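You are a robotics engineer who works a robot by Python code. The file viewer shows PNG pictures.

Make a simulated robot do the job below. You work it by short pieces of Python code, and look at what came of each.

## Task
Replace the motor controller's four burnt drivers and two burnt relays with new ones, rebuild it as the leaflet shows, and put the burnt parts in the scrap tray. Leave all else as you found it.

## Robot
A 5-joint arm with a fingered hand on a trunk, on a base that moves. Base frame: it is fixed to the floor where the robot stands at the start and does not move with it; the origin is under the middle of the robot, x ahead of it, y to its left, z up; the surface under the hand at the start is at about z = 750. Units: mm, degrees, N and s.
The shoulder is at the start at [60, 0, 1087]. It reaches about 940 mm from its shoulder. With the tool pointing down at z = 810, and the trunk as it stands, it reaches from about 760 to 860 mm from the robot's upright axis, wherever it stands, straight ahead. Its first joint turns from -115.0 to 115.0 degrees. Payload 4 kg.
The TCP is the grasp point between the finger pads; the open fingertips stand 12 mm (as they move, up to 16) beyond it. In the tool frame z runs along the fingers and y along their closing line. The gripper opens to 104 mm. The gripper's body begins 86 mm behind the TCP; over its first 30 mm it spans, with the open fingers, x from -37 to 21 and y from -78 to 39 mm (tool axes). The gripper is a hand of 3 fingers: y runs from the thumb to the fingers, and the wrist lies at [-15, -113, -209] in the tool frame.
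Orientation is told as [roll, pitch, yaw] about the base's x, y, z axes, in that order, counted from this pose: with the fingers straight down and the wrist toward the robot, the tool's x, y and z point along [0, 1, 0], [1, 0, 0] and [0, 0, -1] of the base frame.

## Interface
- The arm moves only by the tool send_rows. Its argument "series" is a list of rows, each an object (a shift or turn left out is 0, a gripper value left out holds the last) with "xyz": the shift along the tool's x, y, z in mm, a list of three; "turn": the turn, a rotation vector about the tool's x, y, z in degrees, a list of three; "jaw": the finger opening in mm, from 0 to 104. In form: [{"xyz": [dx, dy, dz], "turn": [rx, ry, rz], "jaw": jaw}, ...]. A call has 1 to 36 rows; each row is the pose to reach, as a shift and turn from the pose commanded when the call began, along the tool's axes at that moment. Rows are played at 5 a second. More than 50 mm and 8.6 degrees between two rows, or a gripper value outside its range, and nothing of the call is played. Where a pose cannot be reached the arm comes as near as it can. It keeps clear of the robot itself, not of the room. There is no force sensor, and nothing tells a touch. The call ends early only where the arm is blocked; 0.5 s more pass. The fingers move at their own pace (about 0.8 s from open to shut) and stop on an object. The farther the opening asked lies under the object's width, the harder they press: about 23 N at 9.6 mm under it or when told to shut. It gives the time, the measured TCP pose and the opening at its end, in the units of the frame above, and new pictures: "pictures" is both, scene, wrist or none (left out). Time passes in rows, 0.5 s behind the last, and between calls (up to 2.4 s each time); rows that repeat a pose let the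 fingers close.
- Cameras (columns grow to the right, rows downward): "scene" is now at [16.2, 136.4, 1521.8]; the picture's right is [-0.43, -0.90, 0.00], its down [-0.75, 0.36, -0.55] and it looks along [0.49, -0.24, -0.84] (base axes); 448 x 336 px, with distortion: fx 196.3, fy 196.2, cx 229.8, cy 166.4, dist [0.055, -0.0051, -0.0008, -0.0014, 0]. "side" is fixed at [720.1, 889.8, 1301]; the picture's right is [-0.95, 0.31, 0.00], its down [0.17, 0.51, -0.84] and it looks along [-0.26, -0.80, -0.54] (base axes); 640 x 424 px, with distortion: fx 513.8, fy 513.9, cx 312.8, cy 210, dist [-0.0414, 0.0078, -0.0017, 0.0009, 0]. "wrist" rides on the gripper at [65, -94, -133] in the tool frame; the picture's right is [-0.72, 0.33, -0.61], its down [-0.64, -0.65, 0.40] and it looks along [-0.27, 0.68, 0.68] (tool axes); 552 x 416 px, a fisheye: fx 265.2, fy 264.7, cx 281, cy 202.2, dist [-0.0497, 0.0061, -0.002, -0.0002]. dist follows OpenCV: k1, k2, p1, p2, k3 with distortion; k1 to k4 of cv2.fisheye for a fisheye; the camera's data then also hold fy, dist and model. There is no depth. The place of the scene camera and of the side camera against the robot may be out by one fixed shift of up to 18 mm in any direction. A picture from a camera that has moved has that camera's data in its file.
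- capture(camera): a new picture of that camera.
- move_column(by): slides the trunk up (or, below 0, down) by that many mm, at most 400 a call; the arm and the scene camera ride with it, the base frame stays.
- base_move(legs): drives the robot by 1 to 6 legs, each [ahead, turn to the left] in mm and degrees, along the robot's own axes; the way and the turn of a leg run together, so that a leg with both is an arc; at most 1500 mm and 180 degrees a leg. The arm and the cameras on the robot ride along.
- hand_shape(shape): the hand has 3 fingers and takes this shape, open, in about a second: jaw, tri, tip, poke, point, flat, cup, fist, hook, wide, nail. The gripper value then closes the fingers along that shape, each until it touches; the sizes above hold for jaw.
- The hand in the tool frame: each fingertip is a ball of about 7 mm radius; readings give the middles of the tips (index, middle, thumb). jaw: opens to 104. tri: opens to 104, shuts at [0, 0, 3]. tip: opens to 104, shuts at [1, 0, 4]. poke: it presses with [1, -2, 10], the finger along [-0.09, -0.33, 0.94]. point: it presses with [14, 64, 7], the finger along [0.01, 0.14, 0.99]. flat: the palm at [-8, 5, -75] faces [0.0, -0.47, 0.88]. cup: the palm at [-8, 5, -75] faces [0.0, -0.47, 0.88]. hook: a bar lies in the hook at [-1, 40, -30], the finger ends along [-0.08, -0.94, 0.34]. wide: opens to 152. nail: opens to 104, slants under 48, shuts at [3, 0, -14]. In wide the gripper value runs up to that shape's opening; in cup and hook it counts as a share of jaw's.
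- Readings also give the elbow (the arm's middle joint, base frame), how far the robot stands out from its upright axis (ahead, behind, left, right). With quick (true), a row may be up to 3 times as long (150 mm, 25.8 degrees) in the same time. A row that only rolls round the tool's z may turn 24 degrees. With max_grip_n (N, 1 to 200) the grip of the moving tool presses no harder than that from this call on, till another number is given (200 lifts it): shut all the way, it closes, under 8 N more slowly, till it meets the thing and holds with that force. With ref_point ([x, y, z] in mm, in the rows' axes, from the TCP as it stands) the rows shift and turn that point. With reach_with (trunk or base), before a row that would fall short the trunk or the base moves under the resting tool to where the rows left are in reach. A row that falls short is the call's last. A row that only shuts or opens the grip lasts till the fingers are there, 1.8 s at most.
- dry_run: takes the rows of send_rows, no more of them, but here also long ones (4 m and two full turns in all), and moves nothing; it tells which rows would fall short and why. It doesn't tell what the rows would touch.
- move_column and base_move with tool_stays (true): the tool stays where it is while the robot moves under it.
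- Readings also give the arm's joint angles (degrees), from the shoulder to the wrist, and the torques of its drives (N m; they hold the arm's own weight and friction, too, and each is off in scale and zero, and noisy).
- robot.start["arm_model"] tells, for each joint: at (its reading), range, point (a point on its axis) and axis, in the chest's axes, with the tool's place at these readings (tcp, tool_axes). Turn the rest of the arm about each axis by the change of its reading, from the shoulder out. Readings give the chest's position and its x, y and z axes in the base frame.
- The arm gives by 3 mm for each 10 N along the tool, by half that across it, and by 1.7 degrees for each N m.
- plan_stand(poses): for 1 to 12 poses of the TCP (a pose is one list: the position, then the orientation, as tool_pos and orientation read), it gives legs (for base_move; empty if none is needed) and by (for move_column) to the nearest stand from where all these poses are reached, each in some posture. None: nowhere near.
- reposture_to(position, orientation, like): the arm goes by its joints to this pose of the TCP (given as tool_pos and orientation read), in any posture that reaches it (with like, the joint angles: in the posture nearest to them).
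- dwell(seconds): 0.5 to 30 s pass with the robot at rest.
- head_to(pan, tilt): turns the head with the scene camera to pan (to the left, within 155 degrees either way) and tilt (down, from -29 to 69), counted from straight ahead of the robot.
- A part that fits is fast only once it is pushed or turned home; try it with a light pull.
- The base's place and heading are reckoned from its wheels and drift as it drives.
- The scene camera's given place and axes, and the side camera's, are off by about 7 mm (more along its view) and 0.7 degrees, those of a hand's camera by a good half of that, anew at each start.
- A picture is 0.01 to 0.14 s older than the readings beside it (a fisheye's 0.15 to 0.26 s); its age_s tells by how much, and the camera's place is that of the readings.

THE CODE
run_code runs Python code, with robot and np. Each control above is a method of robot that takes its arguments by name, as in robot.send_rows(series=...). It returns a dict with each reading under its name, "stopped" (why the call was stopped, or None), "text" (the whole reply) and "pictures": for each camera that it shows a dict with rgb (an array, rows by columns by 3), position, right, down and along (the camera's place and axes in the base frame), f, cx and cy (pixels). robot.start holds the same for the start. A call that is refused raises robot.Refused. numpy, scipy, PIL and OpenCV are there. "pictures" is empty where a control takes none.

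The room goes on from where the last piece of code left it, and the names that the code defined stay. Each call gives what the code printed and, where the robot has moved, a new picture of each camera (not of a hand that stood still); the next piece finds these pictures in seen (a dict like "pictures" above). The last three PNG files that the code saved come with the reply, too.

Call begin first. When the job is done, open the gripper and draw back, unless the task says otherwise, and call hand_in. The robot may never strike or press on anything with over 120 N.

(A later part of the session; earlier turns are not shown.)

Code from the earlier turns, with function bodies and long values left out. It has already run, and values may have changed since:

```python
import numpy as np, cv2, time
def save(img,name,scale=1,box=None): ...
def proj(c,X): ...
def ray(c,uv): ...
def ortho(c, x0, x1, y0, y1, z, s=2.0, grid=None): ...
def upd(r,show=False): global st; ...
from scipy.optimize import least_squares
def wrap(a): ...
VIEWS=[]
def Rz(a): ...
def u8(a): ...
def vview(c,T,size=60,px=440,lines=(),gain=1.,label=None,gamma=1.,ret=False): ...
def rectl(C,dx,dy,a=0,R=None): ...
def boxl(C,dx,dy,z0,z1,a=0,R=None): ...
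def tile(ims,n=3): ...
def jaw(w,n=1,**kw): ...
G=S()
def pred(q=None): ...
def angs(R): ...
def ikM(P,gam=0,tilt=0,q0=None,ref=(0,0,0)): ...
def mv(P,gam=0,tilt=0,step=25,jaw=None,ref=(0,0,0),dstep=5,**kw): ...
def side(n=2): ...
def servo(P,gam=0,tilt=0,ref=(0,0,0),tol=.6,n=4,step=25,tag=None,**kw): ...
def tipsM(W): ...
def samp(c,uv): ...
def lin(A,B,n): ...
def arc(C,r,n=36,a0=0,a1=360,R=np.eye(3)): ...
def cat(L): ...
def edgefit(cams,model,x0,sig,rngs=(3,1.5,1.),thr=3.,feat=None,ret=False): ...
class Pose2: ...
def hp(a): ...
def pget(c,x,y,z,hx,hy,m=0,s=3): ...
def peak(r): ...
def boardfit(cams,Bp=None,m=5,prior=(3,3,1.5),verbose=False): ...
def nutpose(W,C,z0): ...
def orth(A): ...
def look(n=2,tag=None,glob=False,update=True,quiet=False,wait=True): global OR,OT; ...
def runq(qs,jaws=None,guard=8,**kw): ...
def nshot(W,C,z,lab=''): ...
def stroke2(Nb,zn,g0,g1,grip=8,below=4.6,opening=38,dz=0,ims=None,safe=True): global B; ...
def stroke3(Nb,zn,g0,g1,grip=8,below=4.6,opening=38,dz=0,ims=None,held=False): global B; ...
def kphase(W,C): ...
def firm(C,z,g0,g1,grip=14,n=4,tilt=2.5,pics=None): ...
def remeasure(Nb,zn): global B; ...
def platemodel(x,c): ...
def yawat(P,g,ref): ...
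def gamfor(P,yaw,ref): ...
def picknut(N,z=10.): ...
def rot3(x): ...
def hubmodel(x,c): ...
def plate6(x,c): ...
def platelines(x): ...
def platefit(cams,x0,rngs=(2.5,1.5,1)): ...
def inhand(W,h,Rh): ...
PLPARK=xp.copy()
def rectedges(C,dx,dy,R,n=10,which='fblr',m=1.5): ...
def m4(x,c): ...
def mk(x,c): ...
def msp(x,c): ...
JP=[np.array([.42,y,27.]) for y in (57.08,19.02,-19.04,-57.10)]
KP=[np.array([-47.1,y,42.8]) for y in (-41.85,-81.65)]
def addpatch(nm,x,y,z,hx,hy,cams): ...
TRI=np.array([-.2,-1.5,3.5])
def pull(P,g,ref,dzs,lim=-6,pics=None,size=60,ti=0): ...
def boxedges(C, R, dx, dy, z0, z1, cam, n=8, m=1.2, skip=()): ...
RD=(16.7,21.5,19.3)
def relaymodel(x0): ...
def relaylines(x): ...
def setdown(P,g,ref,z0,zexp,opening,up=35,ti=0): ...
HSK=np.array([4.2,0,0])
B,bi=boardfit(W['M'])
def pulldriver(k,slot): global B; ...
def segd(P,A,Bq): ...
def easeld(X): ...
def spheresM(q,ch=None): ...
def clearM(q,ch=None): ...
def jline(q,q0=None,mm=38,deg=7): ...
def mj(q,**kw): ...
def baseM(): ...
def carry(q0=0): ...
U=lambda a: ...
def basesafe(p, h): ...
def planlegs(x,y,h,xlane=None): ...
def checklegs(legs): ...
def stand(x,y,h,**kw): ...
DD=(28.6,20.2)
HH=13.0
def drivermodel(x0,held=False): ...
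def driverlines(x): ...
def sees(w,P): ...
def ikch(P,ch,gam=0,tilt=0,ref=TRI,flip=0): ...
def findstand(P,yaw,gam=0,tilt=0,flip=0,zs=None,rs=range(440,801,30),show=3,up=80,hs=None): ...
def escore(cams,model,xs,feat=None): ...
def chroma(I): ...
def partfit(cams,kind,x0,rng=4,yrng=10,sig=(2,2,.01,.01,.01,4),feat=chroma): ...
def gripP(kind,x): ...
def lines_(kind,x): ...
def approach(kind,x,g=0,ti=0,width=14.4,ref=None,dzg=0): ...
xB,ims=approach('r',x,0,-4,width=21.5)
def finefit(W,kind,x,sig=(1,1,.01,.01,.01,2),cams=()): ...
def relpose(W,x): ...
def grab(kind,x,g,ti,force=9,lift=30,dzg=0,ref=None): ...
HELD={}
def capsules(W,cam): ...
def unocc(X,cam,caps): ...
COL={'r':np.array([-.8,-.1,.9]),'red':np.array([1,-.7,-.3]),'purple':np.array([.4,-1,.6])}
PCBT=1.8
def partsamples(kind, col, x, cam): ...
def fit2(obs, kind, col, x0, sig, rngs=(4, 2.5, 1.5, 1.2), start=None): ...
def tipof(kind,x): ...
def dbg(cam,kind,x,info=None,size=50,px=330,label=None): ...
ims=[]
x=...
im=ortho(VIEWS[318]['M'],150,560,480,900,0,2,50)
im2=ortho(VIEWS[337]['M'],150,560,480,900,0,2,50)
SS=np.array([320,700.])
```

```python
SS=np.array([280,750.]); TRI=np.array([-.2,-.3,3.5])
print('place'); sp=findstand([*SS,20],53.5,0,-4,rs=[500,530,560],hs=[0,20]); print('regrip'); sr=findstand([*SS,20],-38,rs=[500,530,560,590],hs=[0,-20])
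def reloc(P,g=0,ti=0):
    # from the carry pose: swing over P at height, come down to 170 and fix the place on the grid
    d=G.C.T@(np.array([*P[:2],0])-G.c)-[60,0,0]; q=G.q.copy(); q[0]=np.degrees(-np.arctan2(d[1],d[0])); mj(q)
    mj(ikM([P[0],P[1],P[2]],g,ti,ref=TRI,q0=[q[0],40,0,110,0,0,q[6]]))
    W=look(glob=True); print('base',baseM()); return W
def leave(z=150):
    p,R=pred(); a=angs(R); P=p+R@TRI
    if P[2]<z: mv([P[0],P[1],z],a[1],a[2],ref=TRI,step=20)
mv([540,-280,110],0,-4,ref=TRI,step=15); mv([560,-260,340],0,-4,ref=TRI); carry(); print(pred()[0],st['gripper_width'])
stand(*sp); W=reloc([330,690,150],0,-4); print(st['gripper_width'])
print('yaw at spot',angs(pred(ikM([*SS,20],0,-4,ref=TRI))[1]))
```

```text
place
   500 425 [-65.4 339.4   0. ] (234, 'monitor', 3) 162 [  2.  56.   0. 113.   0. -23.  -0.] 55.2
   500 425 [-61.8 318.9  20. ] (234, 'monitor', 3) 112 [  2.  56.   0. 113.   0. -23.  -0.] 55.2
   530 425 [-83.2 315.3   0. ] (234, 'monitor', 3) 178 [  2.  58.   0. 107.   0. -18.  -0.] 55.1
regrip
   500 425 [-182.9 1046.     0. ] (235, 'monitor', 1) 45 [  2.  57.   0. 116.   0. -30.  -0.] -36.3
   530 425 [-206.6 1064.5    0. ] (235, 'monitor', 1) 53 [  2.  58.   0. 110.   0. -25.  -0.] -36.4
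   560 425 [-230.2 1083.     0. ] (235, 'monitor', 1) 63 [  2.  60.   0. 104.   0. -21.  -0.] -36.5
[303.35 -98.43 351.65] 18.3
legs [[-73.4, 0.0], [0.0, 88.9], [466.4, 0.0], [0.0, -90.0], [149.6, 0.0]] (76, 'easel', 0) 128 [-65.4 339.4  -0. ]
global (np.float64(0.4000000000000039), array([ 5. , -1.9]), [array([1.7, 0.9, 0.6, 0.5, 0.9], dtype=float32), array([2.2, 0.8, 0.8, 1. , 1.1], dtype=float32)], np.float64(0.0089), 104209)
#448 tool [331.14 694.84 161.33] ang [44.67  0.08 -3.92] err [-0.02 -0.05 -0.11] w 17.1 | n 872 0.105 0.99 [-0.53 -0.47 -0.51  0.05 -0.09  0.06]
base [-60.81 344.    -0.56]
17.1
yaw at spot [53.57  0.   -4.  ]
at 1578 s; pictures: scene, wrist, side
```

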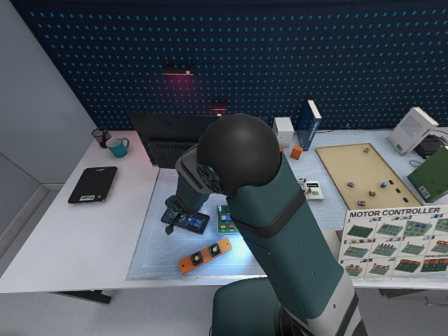

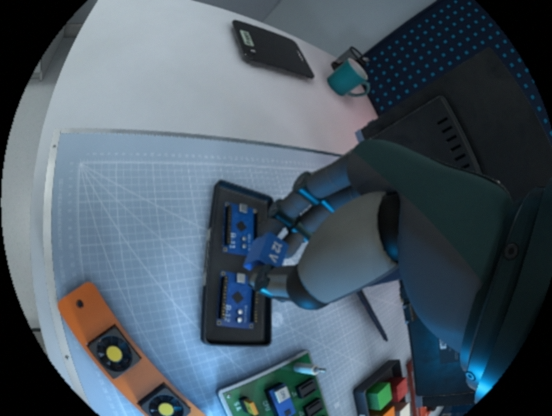

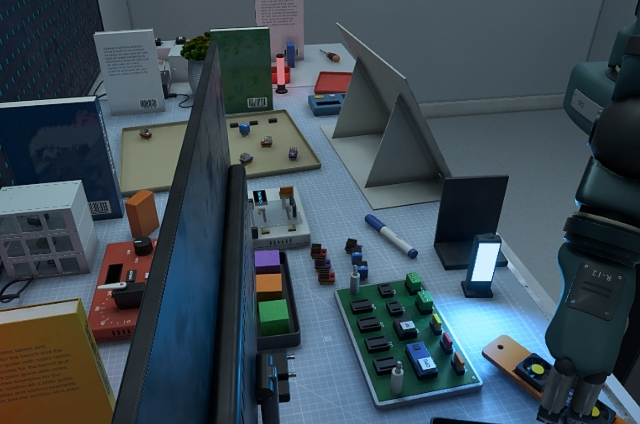

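```python
print('plate check',platefit([W['M']],PLPARK)[0]-PLPARK)
def heldfit(W,D=None,sig=(1,1,.3,1.5,1.5,3),upd_=True):
    x0=inhand(W,HELD['h'],HELD['R']); obs=[(W['M'],W,None)]+([(D,W,None)] if D else [])
    x,info=fit2(obs,HELD['kind'],HELD['col'],x0,sig,rngs=(3,2,1.3))
    print('held',x,'d',np.r_[x[:5]-x0[:5],wrap(x[5]-x0[5])],info['n'],info['med'])
    if upd_: HELD['h'],HELD['R']=relpose(W,x)
    return x,info
def place(xy,floor=0.,opening=None,up=40,fit=True):
    kind=HELD['kind']; g,ti=HELD['g'],HELD['ti']; zt=floor+(26.2 if kind=='r' else 10.6); h=HELD['h']
    mv([*xy,zt+45],g,ti,ref=h,step=20); look(quiet=True)
    mv([*xy,zt+9],g,ti,ref=h,step=8); W=look(quiet=True,n=3); ims=[]
    if fit: x,info=heldfit(W); ims.append(dbg(W['M'],kind,x,info))
    h=HELD['h']; z=zt-.5
    for i in range(3):
        mv([*xy,z],g,ti,ref=h,step=1.5); W=look(update=False,quiet=True,n=1); za=(W['p']+W['R']@h)[2]; print('  cmd %.1f at %.2f (stands at %.1f)'%(z,za,zt))
        if za-z>1.2 or za<zt+.5: break
        z-=1.
    x=inhand(W,h,HELD['R']); x[2:5]=zt,0,0
    jaw(opening or st['gripper_width']+15,max_grip_n=4); W2=look(update=False,quiet=True)
    mv([*xy,za+up],g,ti,ref=h,step=6); W3=look(quiet=True)
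    if fit:
        x,info=fit2([(w['M'],w,None) for w in (W2,W3)],kind,HELD['col'],x,[2,2,.3,.01,.01,5]); print('placed',x,info['n'],info['med']); ims+=[dbg(w['M'],kind,x,info) for w in (W2,W3)]
    else: ims+=[vview(w['M'],x[:3],70,330,gamma=.7) for w in (W,W3)]
    return x,ims
HELD['col']='r'
mv([*SS,150],0,-4,ref=TRI)
xB,ims=place(SS); save(tile(ims,3),'a.png')
```

```text
plate check [-0.4  -0.16  0.7   0.55  2.87 -0.1 ]
held [280.69 750.63  35.95  -1.97   0.15 -31.98] d [-0.3   0.81  0.07 -1.35  0.66  5.84] [37] 0.18
  cmd 25.7 at 24.97 (stands at 26.2)
placed [278.79 749.78  25.01   0.    -0.   -29.44] [59, 62] 0.21
at 1590 s; pictures: scene, wrist, side, a.png
```

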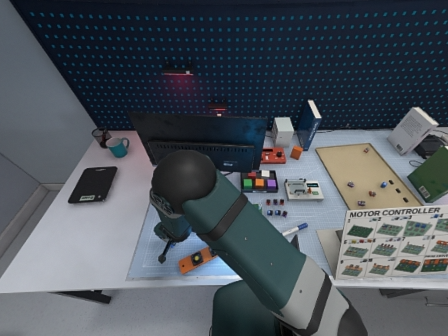

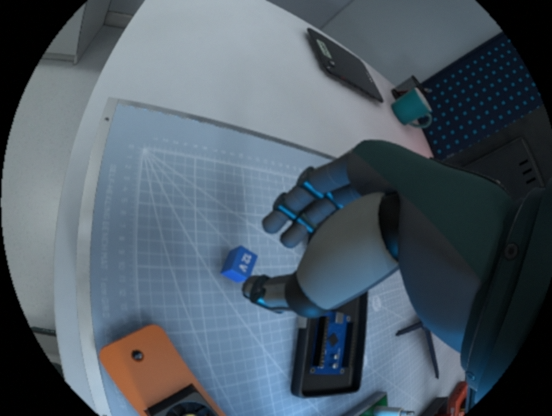

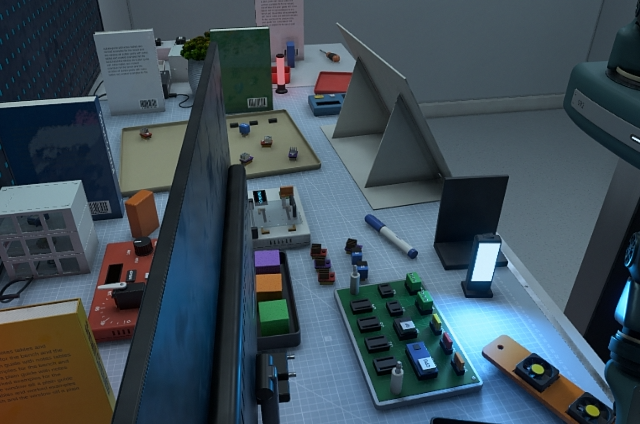

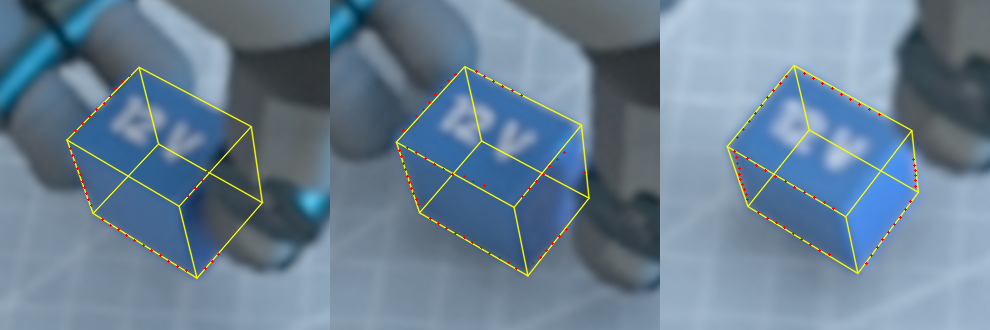

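```python
WB0=VIEWS[-2:]
mv([*SS,110],0,0,ref=TRI); W=look(quiet=True); WB0.append(W); mv([SS[0]+50,SS[1]+30,90],15,0,ref=TRI); WB0.append(look(quiet=True))
leave(160); carry()
sr=findstand([*xB[:2],20],xB[5],rs=[500,530,560],hs=[0]); stand(*sr); W=reloc([330,690,150]); print('plate check',platefit([W['M']],PLPARK)[0]-PLPARK)
mv([300,700,80],0,ref=TRI); WB0.append(look(quiet=True)); mv([270,730,70],-20,ref=TRI); WB0.append(look(quiet=True))
def rdm(x0):
    cache={}
    def m(x,c):
        key=id(c)
        if key not in cache: cache[key]=[e[1] for e in boxedges(np.array(x0[:3]),Rz(x0[3]),RD[0],RD[1],-RD[2],0,c)]
        return cat([lin(e[2],e[3],8) for e,v in zip(boxedges(x[:3],Rz(x[3]),x[4],x[5],-x[6],0,c),cache[key]) if v])
    return m
x0=np.array([*xB[:3],xB[5],*RD]); x,info=edgefit([w['M'] for w in WB0[1:]],rdm(x0),x0,[1,1,1.5,3,1,1,1],rngs=(2,1.2,1)); print(x,info)
save(tile([vview(w['M'],x[:3]-[0,0,10],45,330,lines=boxl(x[:3],x[4],x[5],0,-x[6],x[3]),gamma=.7) for w in WB0],3),'a.png')
```

```text
500 425 [-223.7  982.5    0. ] (234, 'monitor', 1) 117 [  2.  57.   0. 116.   0. -29.  -0.] -27.7
   530 425 [-249.9  997.3    0. ] (234, 'monitor', 1) 128 [  2.  58.   0. 110.   0. -25.  -0.] -27.8
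   560 425 [-276.  1012.1    0. ] (234, 'monitor', 1) 140 [  2.  60.   0. 104.   0. -21.  -0.] -27.9
legs [[-154.2, 0.0], [0.0, -88.7], [-637.0, 0.0], [0.0, 89.2]] (112, 'easel', 0) 117 [-223.7  982.5    0. ]
global (np.float64(-0.09999999999999654), array([-3.7,  3.1]), [array([2.5, 1.2, 1.1, 1.1, 1.1], dtype=float32), array([3.3, 1.3, 1.2, 1.4, 1.6], dtype=float32)], np.float64(0.0139), 97049)
#456 tool [333.12 687.66 156.46] ang [-33.78  -0.06   0.12] err [-0.03  0.02 -0.09] w 32.6 | n 1510 0.114 0.98 [-0.54 -0.42  0.07  0.03 -0.06  0.03]
base [-212.81  994.46    2.16]
plate check [ 0.28  0.95  1.19  0.06 -1.98 -0.03]
[277.83 749.71  26.65 -29.75  16.25  21.18  19.89] {'n': 328, 'of': 360, 'med': 0.11, 'sd': array([0.04, 0.03, 0.1 , 0.24, 0.07, 0.07, 0.22])}
at 1621 s; pictures: scene, wrist, side, a.png
```

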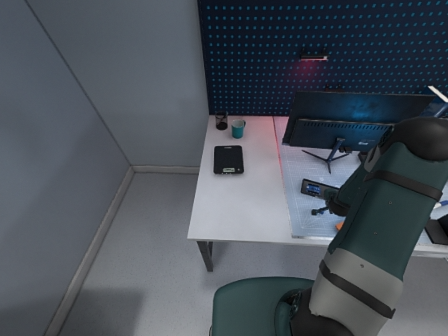

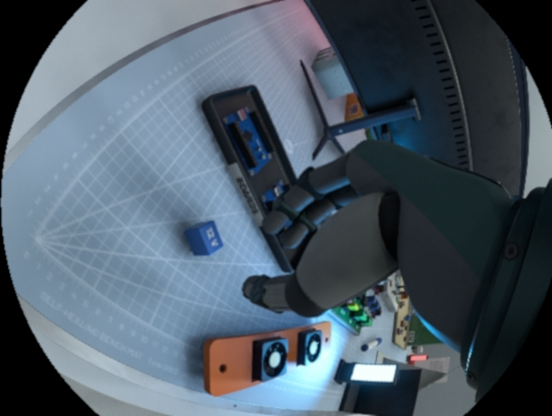

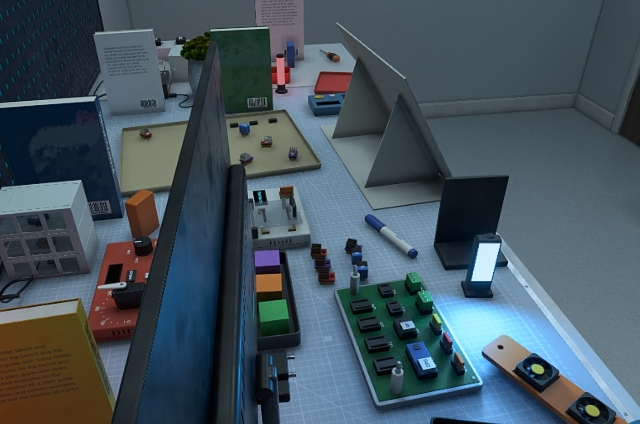

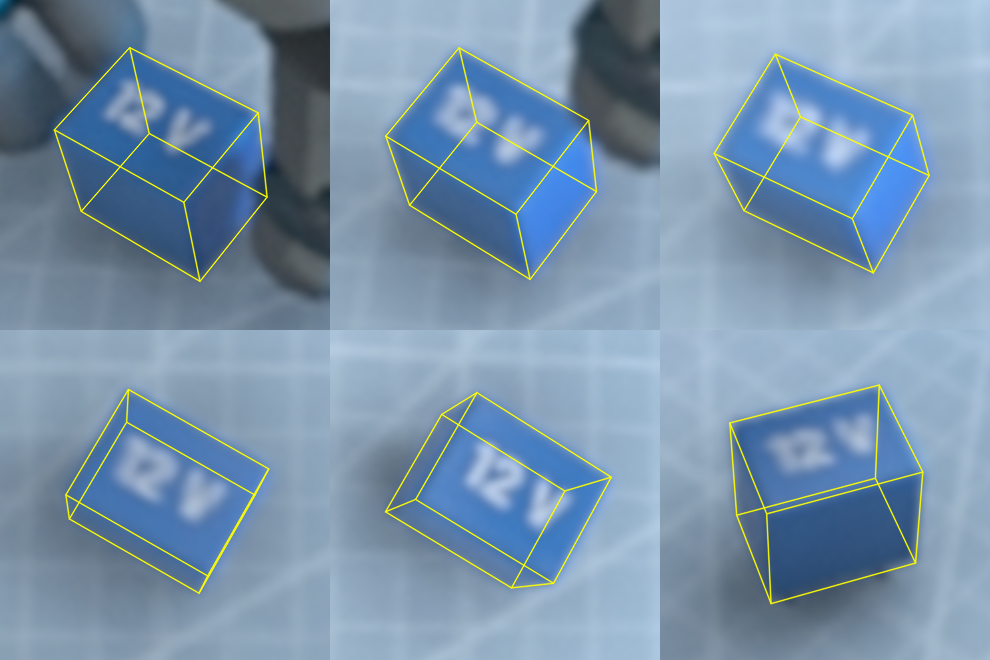

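```python
RD=(16.3,21.2,19.7); RTOP=26.5; DTOP=10.6
def tipof(kind,x): return x[:3]+rot3(x[3:6])@[0,0,-RTOP if kind=='r' else -DTOP]
def approach(kind,col,x,g=0,ti=0,width=14.4,dzg=0,coarse=False):
    ref=TRI; x=np.array(x,float); P=gripP(kind,x)+[0,0,dzg]
    mv(P+[0,0,55],g,ti,ref=ref,jaw=width+11); Wa=look(quiet=True)
    mv(P+[0,0,28],g,ti,ref=ref,step=10); Wb=look(quiet=True,n=3)
    if coarse: x,info=partfit([Wa['M'],Wb['M']],kind,x,rng=3,yrng=5)
    x,info=fit2([(w['M'],w,None) for w in (Wa,Wb)],kind,col,x,[2,2,.1,.01,.01,3]); print('part',x,info['n'],info['med'],'hand yaw',angs(Wb['R'])[0],clearM(G.q)); P=gripP(kind,x)+[0,0,dzg]
    ims=[dbg(Wb['M'],kind,x,info)]
    W=servo(P+[0,0,13],g,ti,ref=ref,step=6,tol=.8,n=2); mv(P,g,ti,ref=ref,step=3.5); W=look(quiet=True,n=3)
    x,info=fit2([(W['M'],W,None)],kind,col,x,[1,1,.05,.01,.01,1.5],rngs=(2.5,1.5,1.2)); print('part',x,info['n'],info['med']); ims.append(dbg(W['M'],kind,x,info)); P=gripP(kind,x)+[0,0,dzg]
    if np.abs(W['p']+W['R']@ref-P).max()>.55: W=servo(P,g,ti,ref=ref,tol=.55,n=4)
    print('tips',((np.array(tipsM(W))-P)@Rz(angs(W['R'])[0])).round(1).tolist(),clearM(G.q))
    return x,ims
def grab(kind,col,x,g,ti,force=9,lift=25,dzg=0):
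    ref=TRI; P=gripP(kind,x)+[0,0,dzg]
    jaw(0,max_grip_n=4); jaw(0,max_grip_n=force); W1=look(update=False,quiet=True,n=3)
    x1,i1=fit2([(W1['M'],W1,None)],kind,col,x,[2,2,.2,2,2,5]); print('gripped',x1,'d',x1-x,i1['n'],i1['med'],st['gripper_width'],st['fingertips'])
    HELD.update(kind=kind,col=col,g=g,ti=ti); HELD['h'],HELD['R']=relpose(W1,x1)
    mv(P+[0,0,lift],g,ti,ref=ref,step=4); W2=look(quiet=True,n=3); x2,i2=heldfit(W2)
    print('in hand',HELD['h'],'yaw off',wrap(x2[5]-angs(W2['R'])[0]),st['gripper_width'])
    return [dbg(W1['M'],kind,x1,i1),dbg(W2['M'],kind,x2,i2)]
xB=np.array([277.8,749.7,RTOP,0,0,-29.75])
xB,ims=approach('r','r',xB,width=16.3); ims+=grab('r','r',xB,0,0,force=10); save(tile(ims,4),'a.png')
```

```text
part [277.63 748.92  26.47   0.    -0.   -30.  ] [59, 50] 0.21 hand yaw -31.594831708191688 (235, 'monitor', 1)
#462 servo [277.63 748.92  33.67] e [ 0.2  -0.33  1.15] ang [-31.65   0.03  -0.05] it 2 w 28.2 n 697 0.98
part [277.8  749.06  26.48   0.    -0.   -29.08] [49] 0.2
#466 servo [277.8  749.06  20.68] e [-0.24  0.08 -0.03] ang [-31.63   0.02  -0.08] it 3 w 28.2 n 626 0.97
tips [[21.0, 9.6, -0.2], [20.3, -8.7, -0.8], [-21.5, 0.2, -0.2]] (237, 'monitor', 1)
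gripped [278.07 747.96  26.48   0.71  -0.58 -30.82] d [ 0.27 -1.1  -0.    0.71 -0.57 -1.75] [42] 0.1 14.3 [[8.1, 13.1, 3.5], [-8.1, 12.2, 4.3], [-0.3, -14.4, 2.9]]
held [278.04 748.19  50.43   1.3   -0.66 -29.87] d [ 0.07 -0.1  -0.01  0.59 -0.1   0.95] [41] 0.39
in hand [-0.17  0.23 -2.56] yaw off 1.7741066635105938 14.3
at 1637 s; pictures: scene, wrist, side, a.png
```

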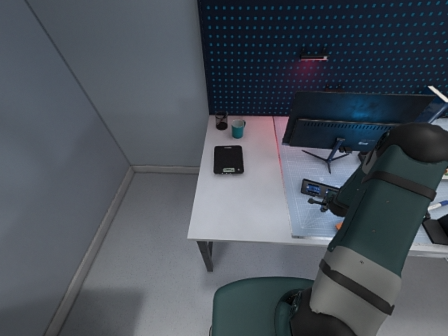

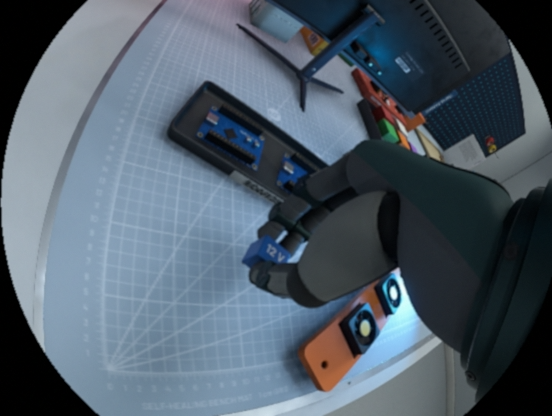

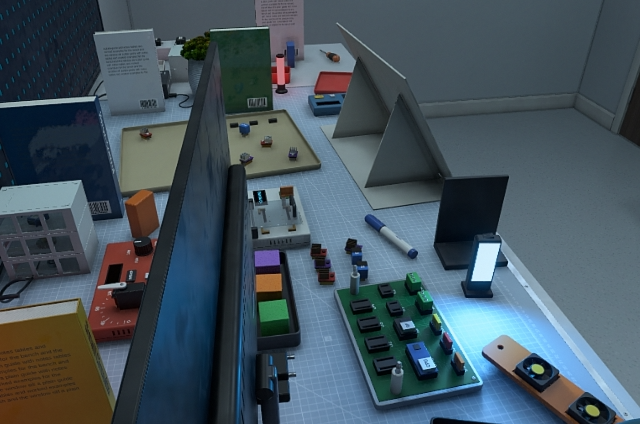

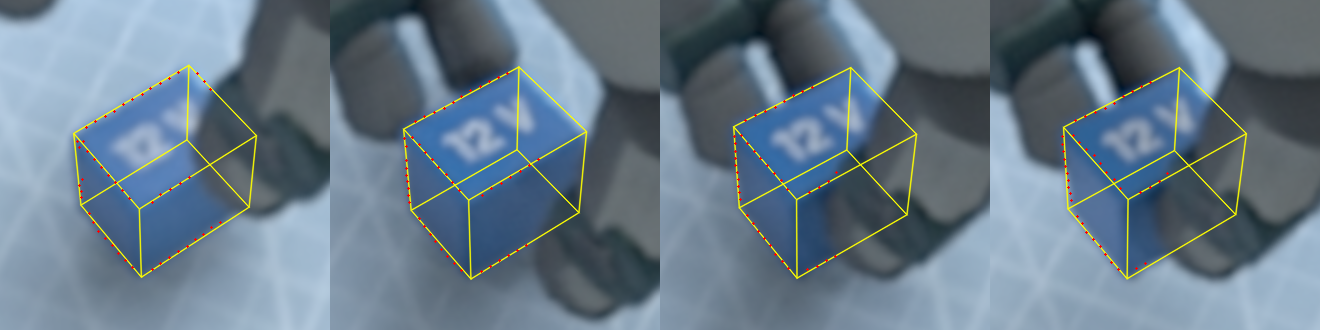

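```python
import inspect
print(G.q,baseM(),G.c)
for k in (0,1):
    K=B(KP[k]); print('K',k,K); findstand([*K[:2],37],B.a-1.5,rs=range(440,801,30),hs=[0])
for k in range(4):
    K=B(JP[k]+HSK); print('J',k,K); findstand([*K[:2],37],B.a,rs=range(440,801,30),hs=[0],show=2)
```

```text
[ 33.8   52.08   0.   118.94   0.   -28.36  -0.15] [-212.81  994.46    2.16] [-212.81  994.46  424.97]
K 0 [386.95 412.87  42.8 ]
   440 425 [-112.8  396.7    0. ] (49, 'lamp', 6) 208 [  2.  52.   0. 128.   0. -37.  -0.] 2.1
   470 425 [-142.8  396.6    0. ] (49, 'lamp', 6) 232 [  2.  53.   0. 123.   0. -33.  -0.] 2.0
   500 425 [-172.8  396.5    0. ] (49, 'lamp', 6) 257 [  2.  54.   0. 117.   0. -28.  -0.] 1.9
K 1 [388.11 373.09  42.8 ]
   440 425 [-111.6  356.9    0. ] (50, 'lamp', 6) 201 [  2.  52.   0. 128.   0. -37.  -0.] 2.1
   470 425 [-141.6  356.8    0. ] (50, 'lamp', 6) 227 [  2.  53.   0. 123.   0. -33.  -0.] 2.0
   500 425 [-171.6  356.8    0. ] (50, 'lamp', 6) 252 [  2.  54.   0. 117.   0. -28.  -0.] 1.9
J 0 [435.75 513.27  27.  ]
   440 425 [-63.4 485.6   0. ] (75, 'monitor', 1) 188 [  2.  52.   0. 128.   0. -37.  -0.] 3.6
   470 425 [-93.4 484.7   0. ] (75, 'monitor', 1) 218 [  2.  53.   0. 123.   0. -33.  -0.] 3.5
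J 1 [436.87 475.23  27.  ]
   440 425 [-62.3 447.6   0. ] (74, 'monitor', 1) 187 [  2.  52.   0. 128.   0. -37.  -0.] 3.6
   470 425 [-92.3 446.7   0. ] (74, 'monitor', 1) 210 [  2.  53.   0. 123.   0. -33.  -0.] 3.5
J 2 [437.98 437.19  27.  ]
   440 425 [-61.2 409.5   0. ] (73, 'monitor', 1) 171 [  2.  52.   0. 128.   0. -37.  -0.] 3.6
   470 425 [-91.2 408.6   0. ] (73, 'monitor', 1) 194 [  2.  53.   0. 123.   0. -33.  -0.] 3.5
J 3 [439.09 399.14  27.  ]
   440 425 [-60.  371.5   0. ] (71, 'monitor', 1) 159 [  2.  52.   0. 128.   0. -37.  -0.] 3.6
   470 425 [-90.  370.6   0. ] (71, 'monitor', 1) 184 [  2.  53.   0. 123.   0. -33.  -0.] 3.5
at 1637 s; pictures: none, as the robot has not moved
```

```python
leave(160); carry(); stand(-142.8,396.6,0); W=reloc([360,480,160]); B,bi=boardfit(W['M']); print(B,bi); x,info=heldfit(W,upd_=False)
save(W['M'],'a.png',2)
```

```text
legs [[0.0, 87.6], [-597.9, 0.0], [0.0, -89.8], [72.2, 0.0]] (195, 'monitor', 1) 101 [-142.8  396.6   -0. ]
global (np.float64(1.0000000000000044), array([  5.4, -15.8]), [array([1.3, 3.2, 1.4, 1.4, 1.3], dtype=float32), array([1.5, 1.8, 1.7, 3. , 1.6], dtype=float32)], np.float64(0.0164), 67771)
#469 tool [355.62 494.35 162.41] ang [11.28  0.06 -0.25] err [-0.02 -0.03 -0.06] w 11.6 | n 1761 0.121 0.97 [-0.77 -0.25  0.64  0.01 -0.07 -0.06]
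base [-138.48  393.18   -1.34]
Pose(433.21,455.98,1.55) {'n': 18, 'med': 0.1}
held [356.06 494.49 164.95   2.06   1.29  13.36] d [ 0.17  0.26 -0.02  0.68  1.78  0.31] [33] 0.2
at 1659 s; pictures: scene, wrist, side, a.png
```

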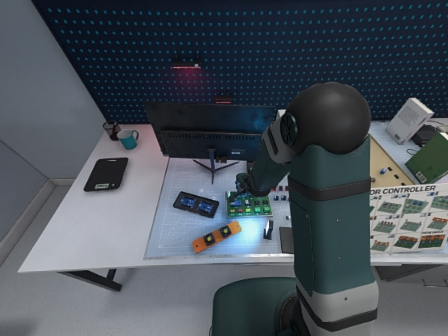

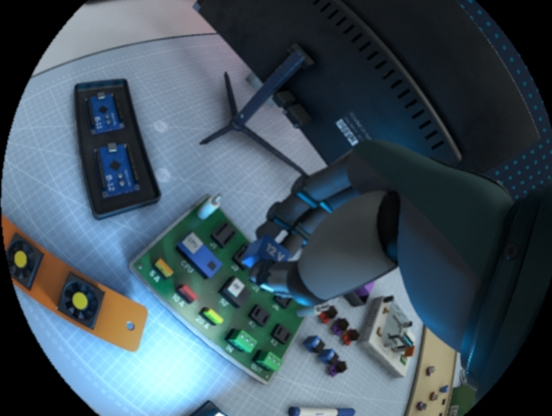

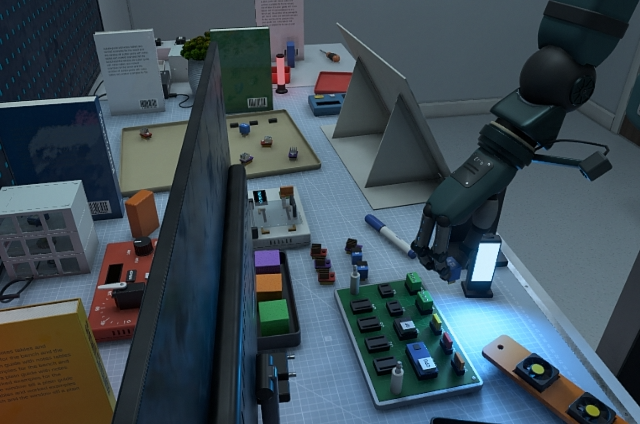

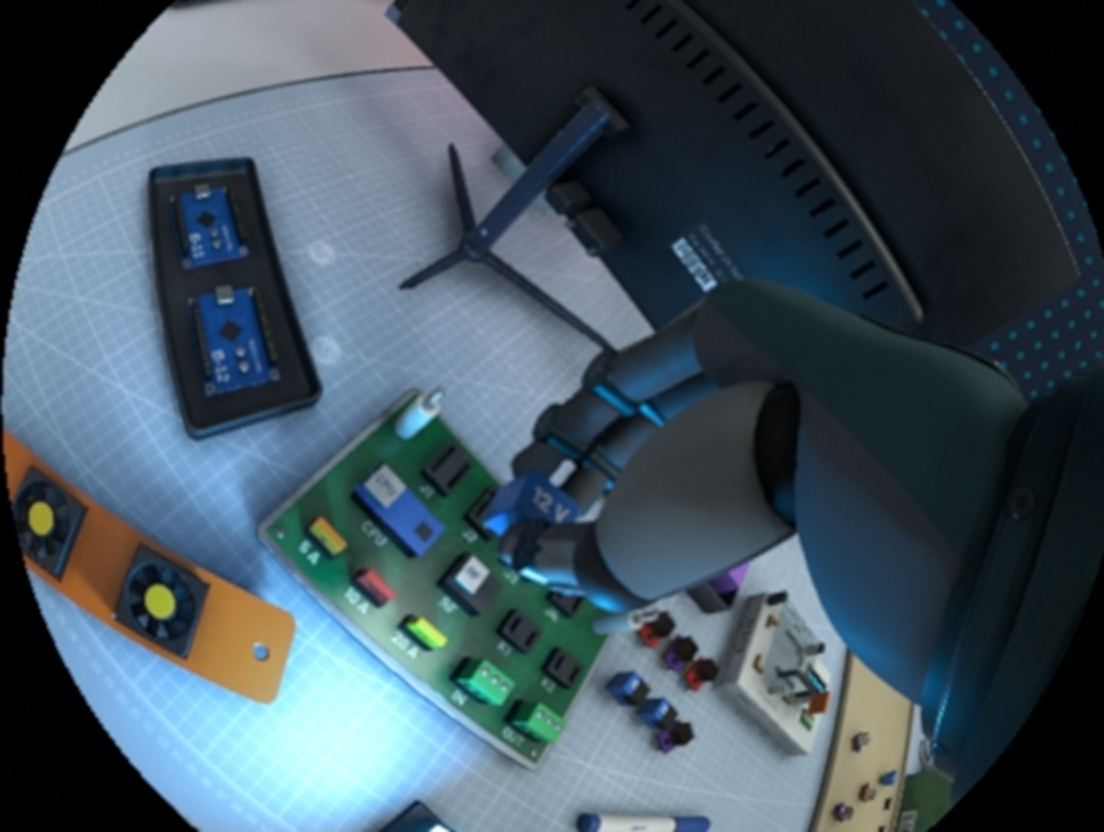

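```python
h=HELD['h']; K=B(KP[0])
mv([*K[:2],110],0,ref=h); W=look(quiet=True); 
mv([*K[:2],68],0,ref=h,step=12); W=look(quiet=True,n=4); D=side(3); B,bi=boardfit([W['M']]); print(B,bi); K=B(KP[0])
x,info=heldfit(W,D); print('hand',angs(W['R']),'tip',tipof('r',x),'target',K,B.a, 'clear',clearM(G.q))
def sock(k,kind='r'):
    C=B(KP[k]) if kind=='r' else B(JP[k]); d=(RD[0],RD[1]) if kind=='r' else DD[:2]
    return [(rectl([C[0],C[1],23.4],d[0],d[1],R=Rz(B.a)),(0,255,0))]
ims=[dbg(W['M'],'r',x,info,size=70,px=500),vview(W['M'],[*K[:2],28],70,500,gamma=.6,lines=sock(0)),vview(D,[*K[:2],40],90,500,gamma=.6,lines=sock(0)+lines_('r',x)),vview(W['M'],[*K[:2],28],70,500,gamma=.6)]
save(tile(ims,2),'a.png')
```

```text
Pose(433.03,456.03,1.63) {'n': 17, 'med': 0.1}
held [388.08 413.17  68.62   1.73  -0.31   3.52] d [-0.13  0.33  0.72  0.53  0.51  0.84] [38, 54] 0.1
hand [ 0.9  -0.11  0.08] tip [388.17 413.98  42.13] target [387.14 412.86  42.8 ] 1.6252298518168964 clear (64, 'lamp', 4)
at 1663 s; pictures: scene, wrist, side, a.png
```

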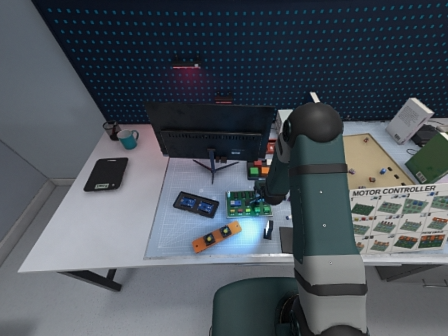

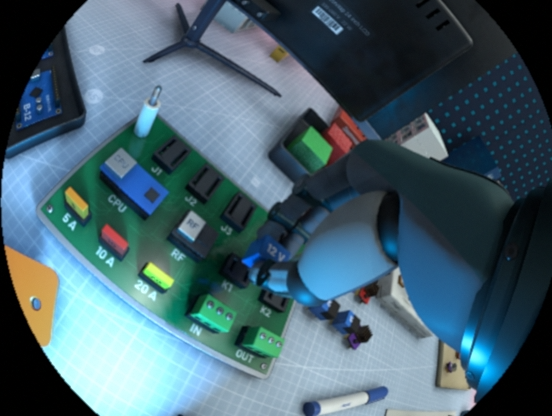

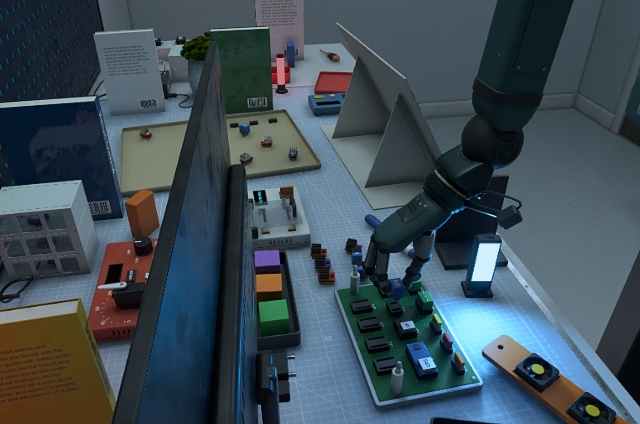

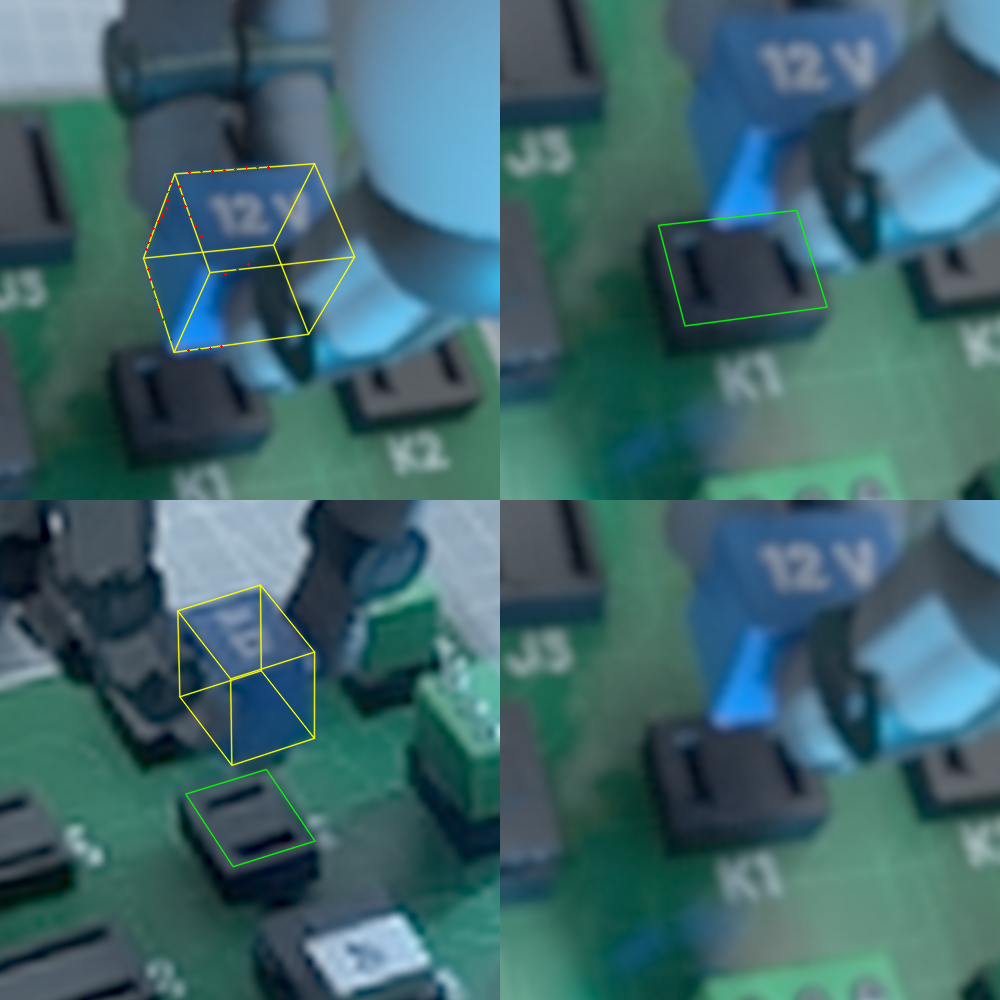

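```python
WK1=W; DK1=D
def bview(c,C,z,hx=16,hy=18,s=14,gam=.55,marks=()):
    xs=C[0]+hx-(np.arange(int(2*hx*s))+.5)/s; ys=C[1]+hy-(np.arange(int(2*hy*s))+.5)/s
    X,Y=np.meshgrid(xs,ys,indexing='ij'); Pw=B(np.stack([X,Y,np.full_like(X,z)],-1).reshape(-1,3)).reshape(X.shape+(3,))
    uv=proj(c,Pw).astype(np.float32); im=cv2.remap(c.get('rgbf',c['rgb']).astype(np.float32),uv[...,0],uv[...,1],cv2.INTER_LANCZOS4)
    im=u8(255*(np.clip(im*1.5,0,255)/255)**gam)
    for v in range(-15,16,5):
        r=int((hx-v)*s); cv2.line(im,(0,r),(10 if v else 25,r),(255,255,0),1); r=int((hy-v)*s); cv2.line(im,(r,0),(r,10 if v else 25),(255,255,0),1)
    cv2.drawMarker(im,(int(hy*s),int(hx*s)),(255,255,0),0,10)
    return im
mv([*(K[:2]+[0,45]),85],0,ref=h,step=15); Wl=look(quiet=True,n=4); D=side(4)
ims=[bview(c,KP[k],23.1) for k in (0,1) for c in (WK1['M'],Wl['M'],D)]
save(tile(ims,3),'a.png'); print(boardfit(Wl['M']),boardfit(D))
```

```text
(Pose(433.10,456.06,1.63), {'n': 15, 'med': 0.06}) (Pose(432.36,455.64,2.31), {'n': 5, 'med': 0.57})
at 1665 s; pictures: scene, wrist, side, a.png
```

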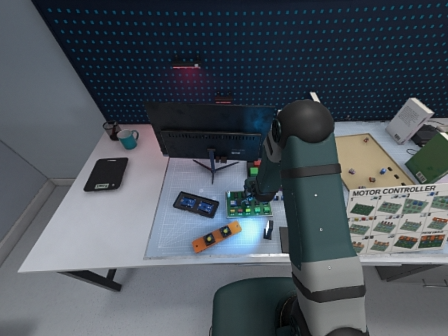

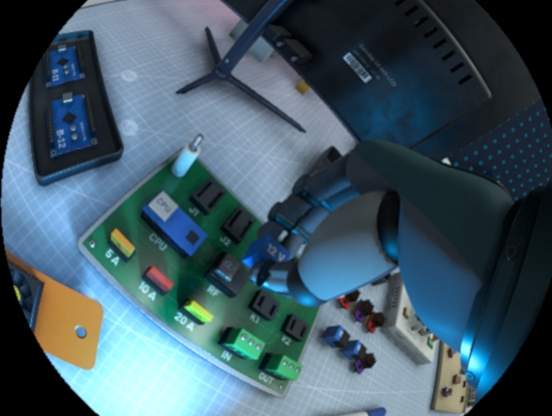

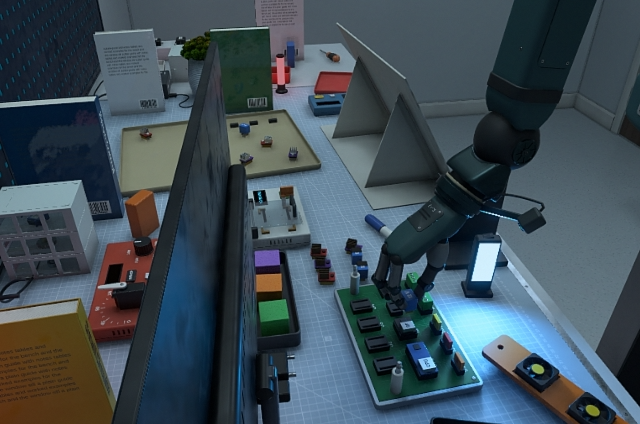

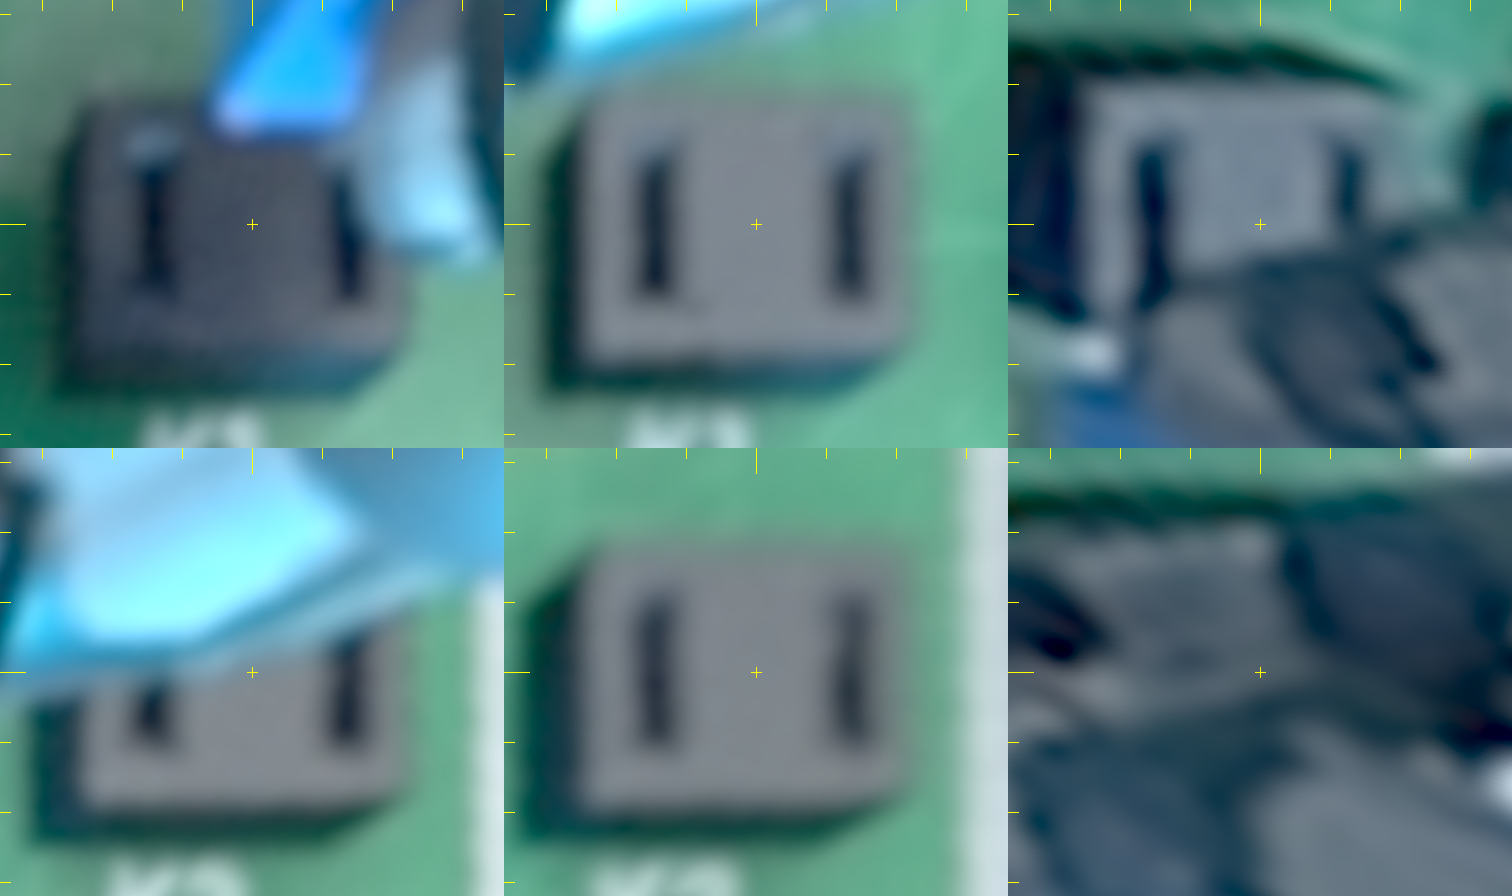

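```python
def tipref():
    return HELD['h']+HELD['R']@[0,0,-RTOP if HELD['kind']=='r' else -DTOP]
def lower(T,zs,g,ti,ims=None,lim=1.6,size=60):
    # T: xy target of the blades' tip; zs: commanded heights of the tip
    ht=tipref()
    for z in zs:
        mv([T[0],T[1],z],g,ti,ref=ht,step=1.3); W=look(update=False,quiet=True,n=2); a=W['p']+W['R']@ht
        x,info=fit2([(W['M'],W,None)],HELD['kind'],HELD['col'],inhand(W,HELD['h'],HELD['R']),(1,1,1,2,2,3),rngs=(3,2,1.3))
        Bn,bi=boardfit(W['M'])
        print('cmd %.1f'%z,'hand e',(a-[T[0],T[1],z]).round(2),'part',x.round(1),'w',st['gripper_width'],Bn,bi['n'])
        if ims is not None: ims.append(vview(W['M'],[T[0],T[1],30],size,330,gamma=.6,label='%.1f'%z))
        if a[2]-z>lim: break
    return W,x
print(RTOP,DTOP)
K=B(KP[0]+[0,.1,0]); ht=tipref(); g=.5
mv([*K[:2],45],g,ref=ht,step=15); W=look(quiet=True,n=3); D=side(3); x,info=heldfit(W,D); ht=tipref()
W=servo(np.array([*K[:2],27]),g,ref=ht,tol=.4,n=5,step=5)
D=side(3); x,info=heldfit(W,D,upd_=False); print('tip',tipof('r',x),K)
save(tile([vview(W['M'],[*K[:2],30],60,500,gamma=.6),vview(D,[*K[:2],35],70,500,gamma=.6)],2),'a.png')
```

```text
26.5 10.6
held [387.58 412.7   71.89   2.03  -0.11   1.97] d [ 0.05  0.04 -0.03 -0.3   0.2  -0.63] [40, 54] 0.2
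#478 servo [387.13 412.96  27.  ] e [-0.37  1.17  0.59] ang [-0.3   0.71  0.  ] it 5 w 12.5 n 1310 0.97
held [386.97 412.96  53.85   1.44   0.97   2.38] d [ 0.21 -0.14 -0.22 -0.81  1.03  0.7 ] [38, 57] 0.19
tip [386.49 413.61  27.37] [387.13 412.96  42.8 ]
at 1672 s; pictures: scene, wrist, side, a.png
```

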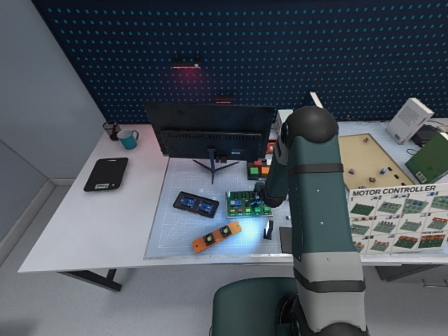

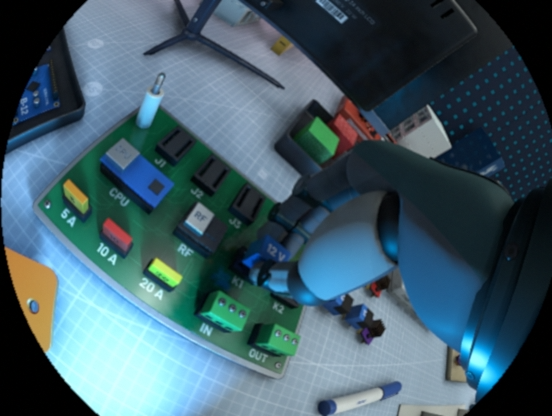

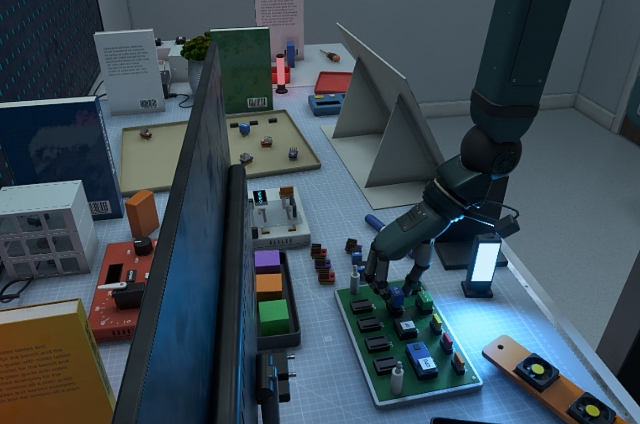

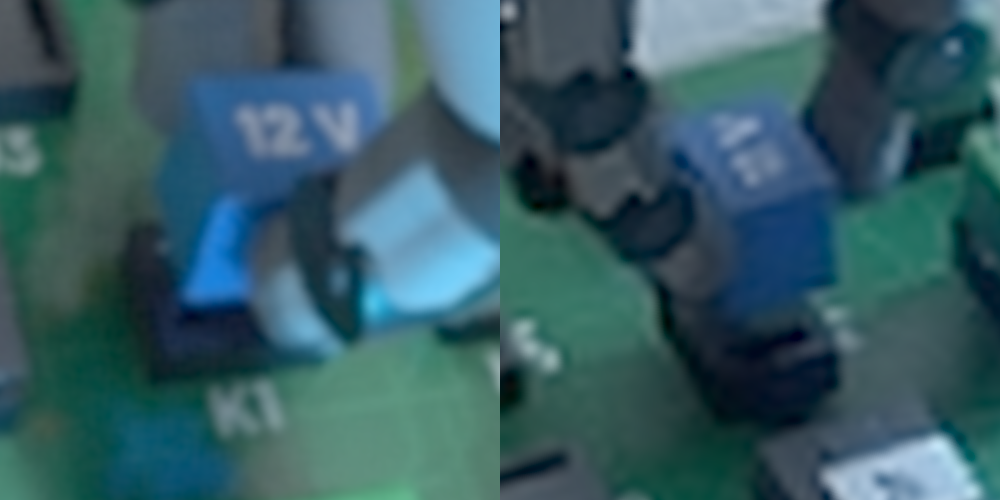

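```python
T=np.array([*K[:2],27.]); 
for dy in [0,-.3,-.6,-.9,-1.2,-1.5,-1.2,-.9,-.6,-.3,0,.3,.6,.9,1.2,0]:
    mv(T+[0,dy,0],g,ref=ht); W=look(update=False,quiet=True,n=1); print(dy,(W['p']+W['R']@ht-T).round(2),np.round(st['joint angles'],2),G.q.round(2), angs(W['R']))
```

```text
0 [ 0.54 -0.44 -1.08] [ -1.9  51.    0.  124.4   0.  -32.4   0.6] [ -1.64  50.8    0.   124.69   0.   -32.56   0.37] [-0.03  0.4   0.01]
-0.3 [ 0.5  -0.42 -1.09] [ -1.9  51.    0.  124.4   0.  -32.4   0.6] [ -1.6   50.8    0.   124.69   0.   -32.56   0.37] [-0.02  0.39 -0.  ]
-0.6 [ 0.5  -0.42 -1.09] [ -1.9  51.    0.  124.4   0.  -32.4   0.6] [ -1.56  50.8    0.   124.69   0.   -32.57   0.37] [-0.02  0.39  0.  ]
-0.9 [ 0.56 -1.37 -1.23] [ -1.7  51.1   0.  124.4   0.  -32.5   0.5] [ -1.53  50.79   0.   124.69   0.   -32.57   0.37] [-0.06  0.34  0.02]
-1.2 [-0.35 -2.15 -1.5 ] [ -1.7  51.1   0.  124.6   0.  -32.6   0.5] [ -1.49  50.79   0.   124.69   0.   -32.57   0.37] [-0.09  0.29  0.02]
-1.5 [-0.38 -2.18 -1.5 ] [ -1.7  51.1   0.  124.6   0.  -32.6   0.5] [ -1.45  50.79   0.   124.7    0.   -32.57   0.37] [-0.09  0.3   0.02]
-1.2 [-0.37 -2.18 -1.5 ] [ -1.7  51.1   0.  124.6   0.  -32.6   0.5] [ -1.49  50.79   0.   124.69   0.   -32.57   0.37] [-0.08  0.3   0.02]
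-0.9 [-0.37 -2.18 -1.51] [ -1.7  51.1   0.  124.6   0.  -32.6   0.5] [ -1.53  50.79   0.   124.69   0.   -32.57   0.37] [-0.08  0.29  0.02]
-0.6 [-0.26 -1.07 -1.64] [ -1.8  51.1   0.  124.5   0.  -32.6   0.6] [ -1.56  50.8    0.   124.69   0.   -32.57   0.37] [-0.04  0.36  0.03]
-0.3 [-0.27 -1.04 -1.64] [ -1.8  51.1   0.  124.5   0.  -32.6   0.6] [ -1.6   50.8    0.   124.69   0.   -32.56   0.37] [-0.04  0.36  0.03]
0 [-0.25 -1.07 -1.64] [ -1.8  51.1   0.  124.5   0.  -32.6   0.6] [ -1.64  50.8    0.   124.69   0.   -32.56   0.37] [-0.04  0.36  0.02]
0.3 [-0.27 -1.07 -1.65] [ -1.8  51.1   0.  124.5   0.  -32.6   0.6] [ -1.68  50.8    0.   124.68   0.   -32.56   0.37] [-0.04  0.36  0.03]
0.6 [-0.22 -0.95 -0.74] [ -1.8  50.9   0.  124.6   0.  -32.5   0.6] [ -1.71  50.8    0.   124.68   0.   -32.56   0.37] [-0.04  0.36  0.01]
0.9 [-0.09  0.13 -0.87] [ -1.9  51.    0.  124.6   0.  -32.5   0.7] [ -1.75  50.8    0.   124.68   0.   -32.55   0.37] [ 0.01  0.43 -0.01]
1.2 [-0.12  0.12 -0.88] [ -1.9  51.    0.  124.6   0.  -32.5   0.7] [ -1.79  50.8    0.   124.68   0.   -32.55   0.37] [0.   0.43 0.  ]
0 [-0.08 -0.85 -1.03] [ -1.8  51.    0.  124.6   0.  -32.5   0.6] [ -1.64  50.8    0.   124.69   0.   -32.56   0.37] [-0.03  0.37  0.02]
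at 1687 s; pictures: scene, wrist, side
```

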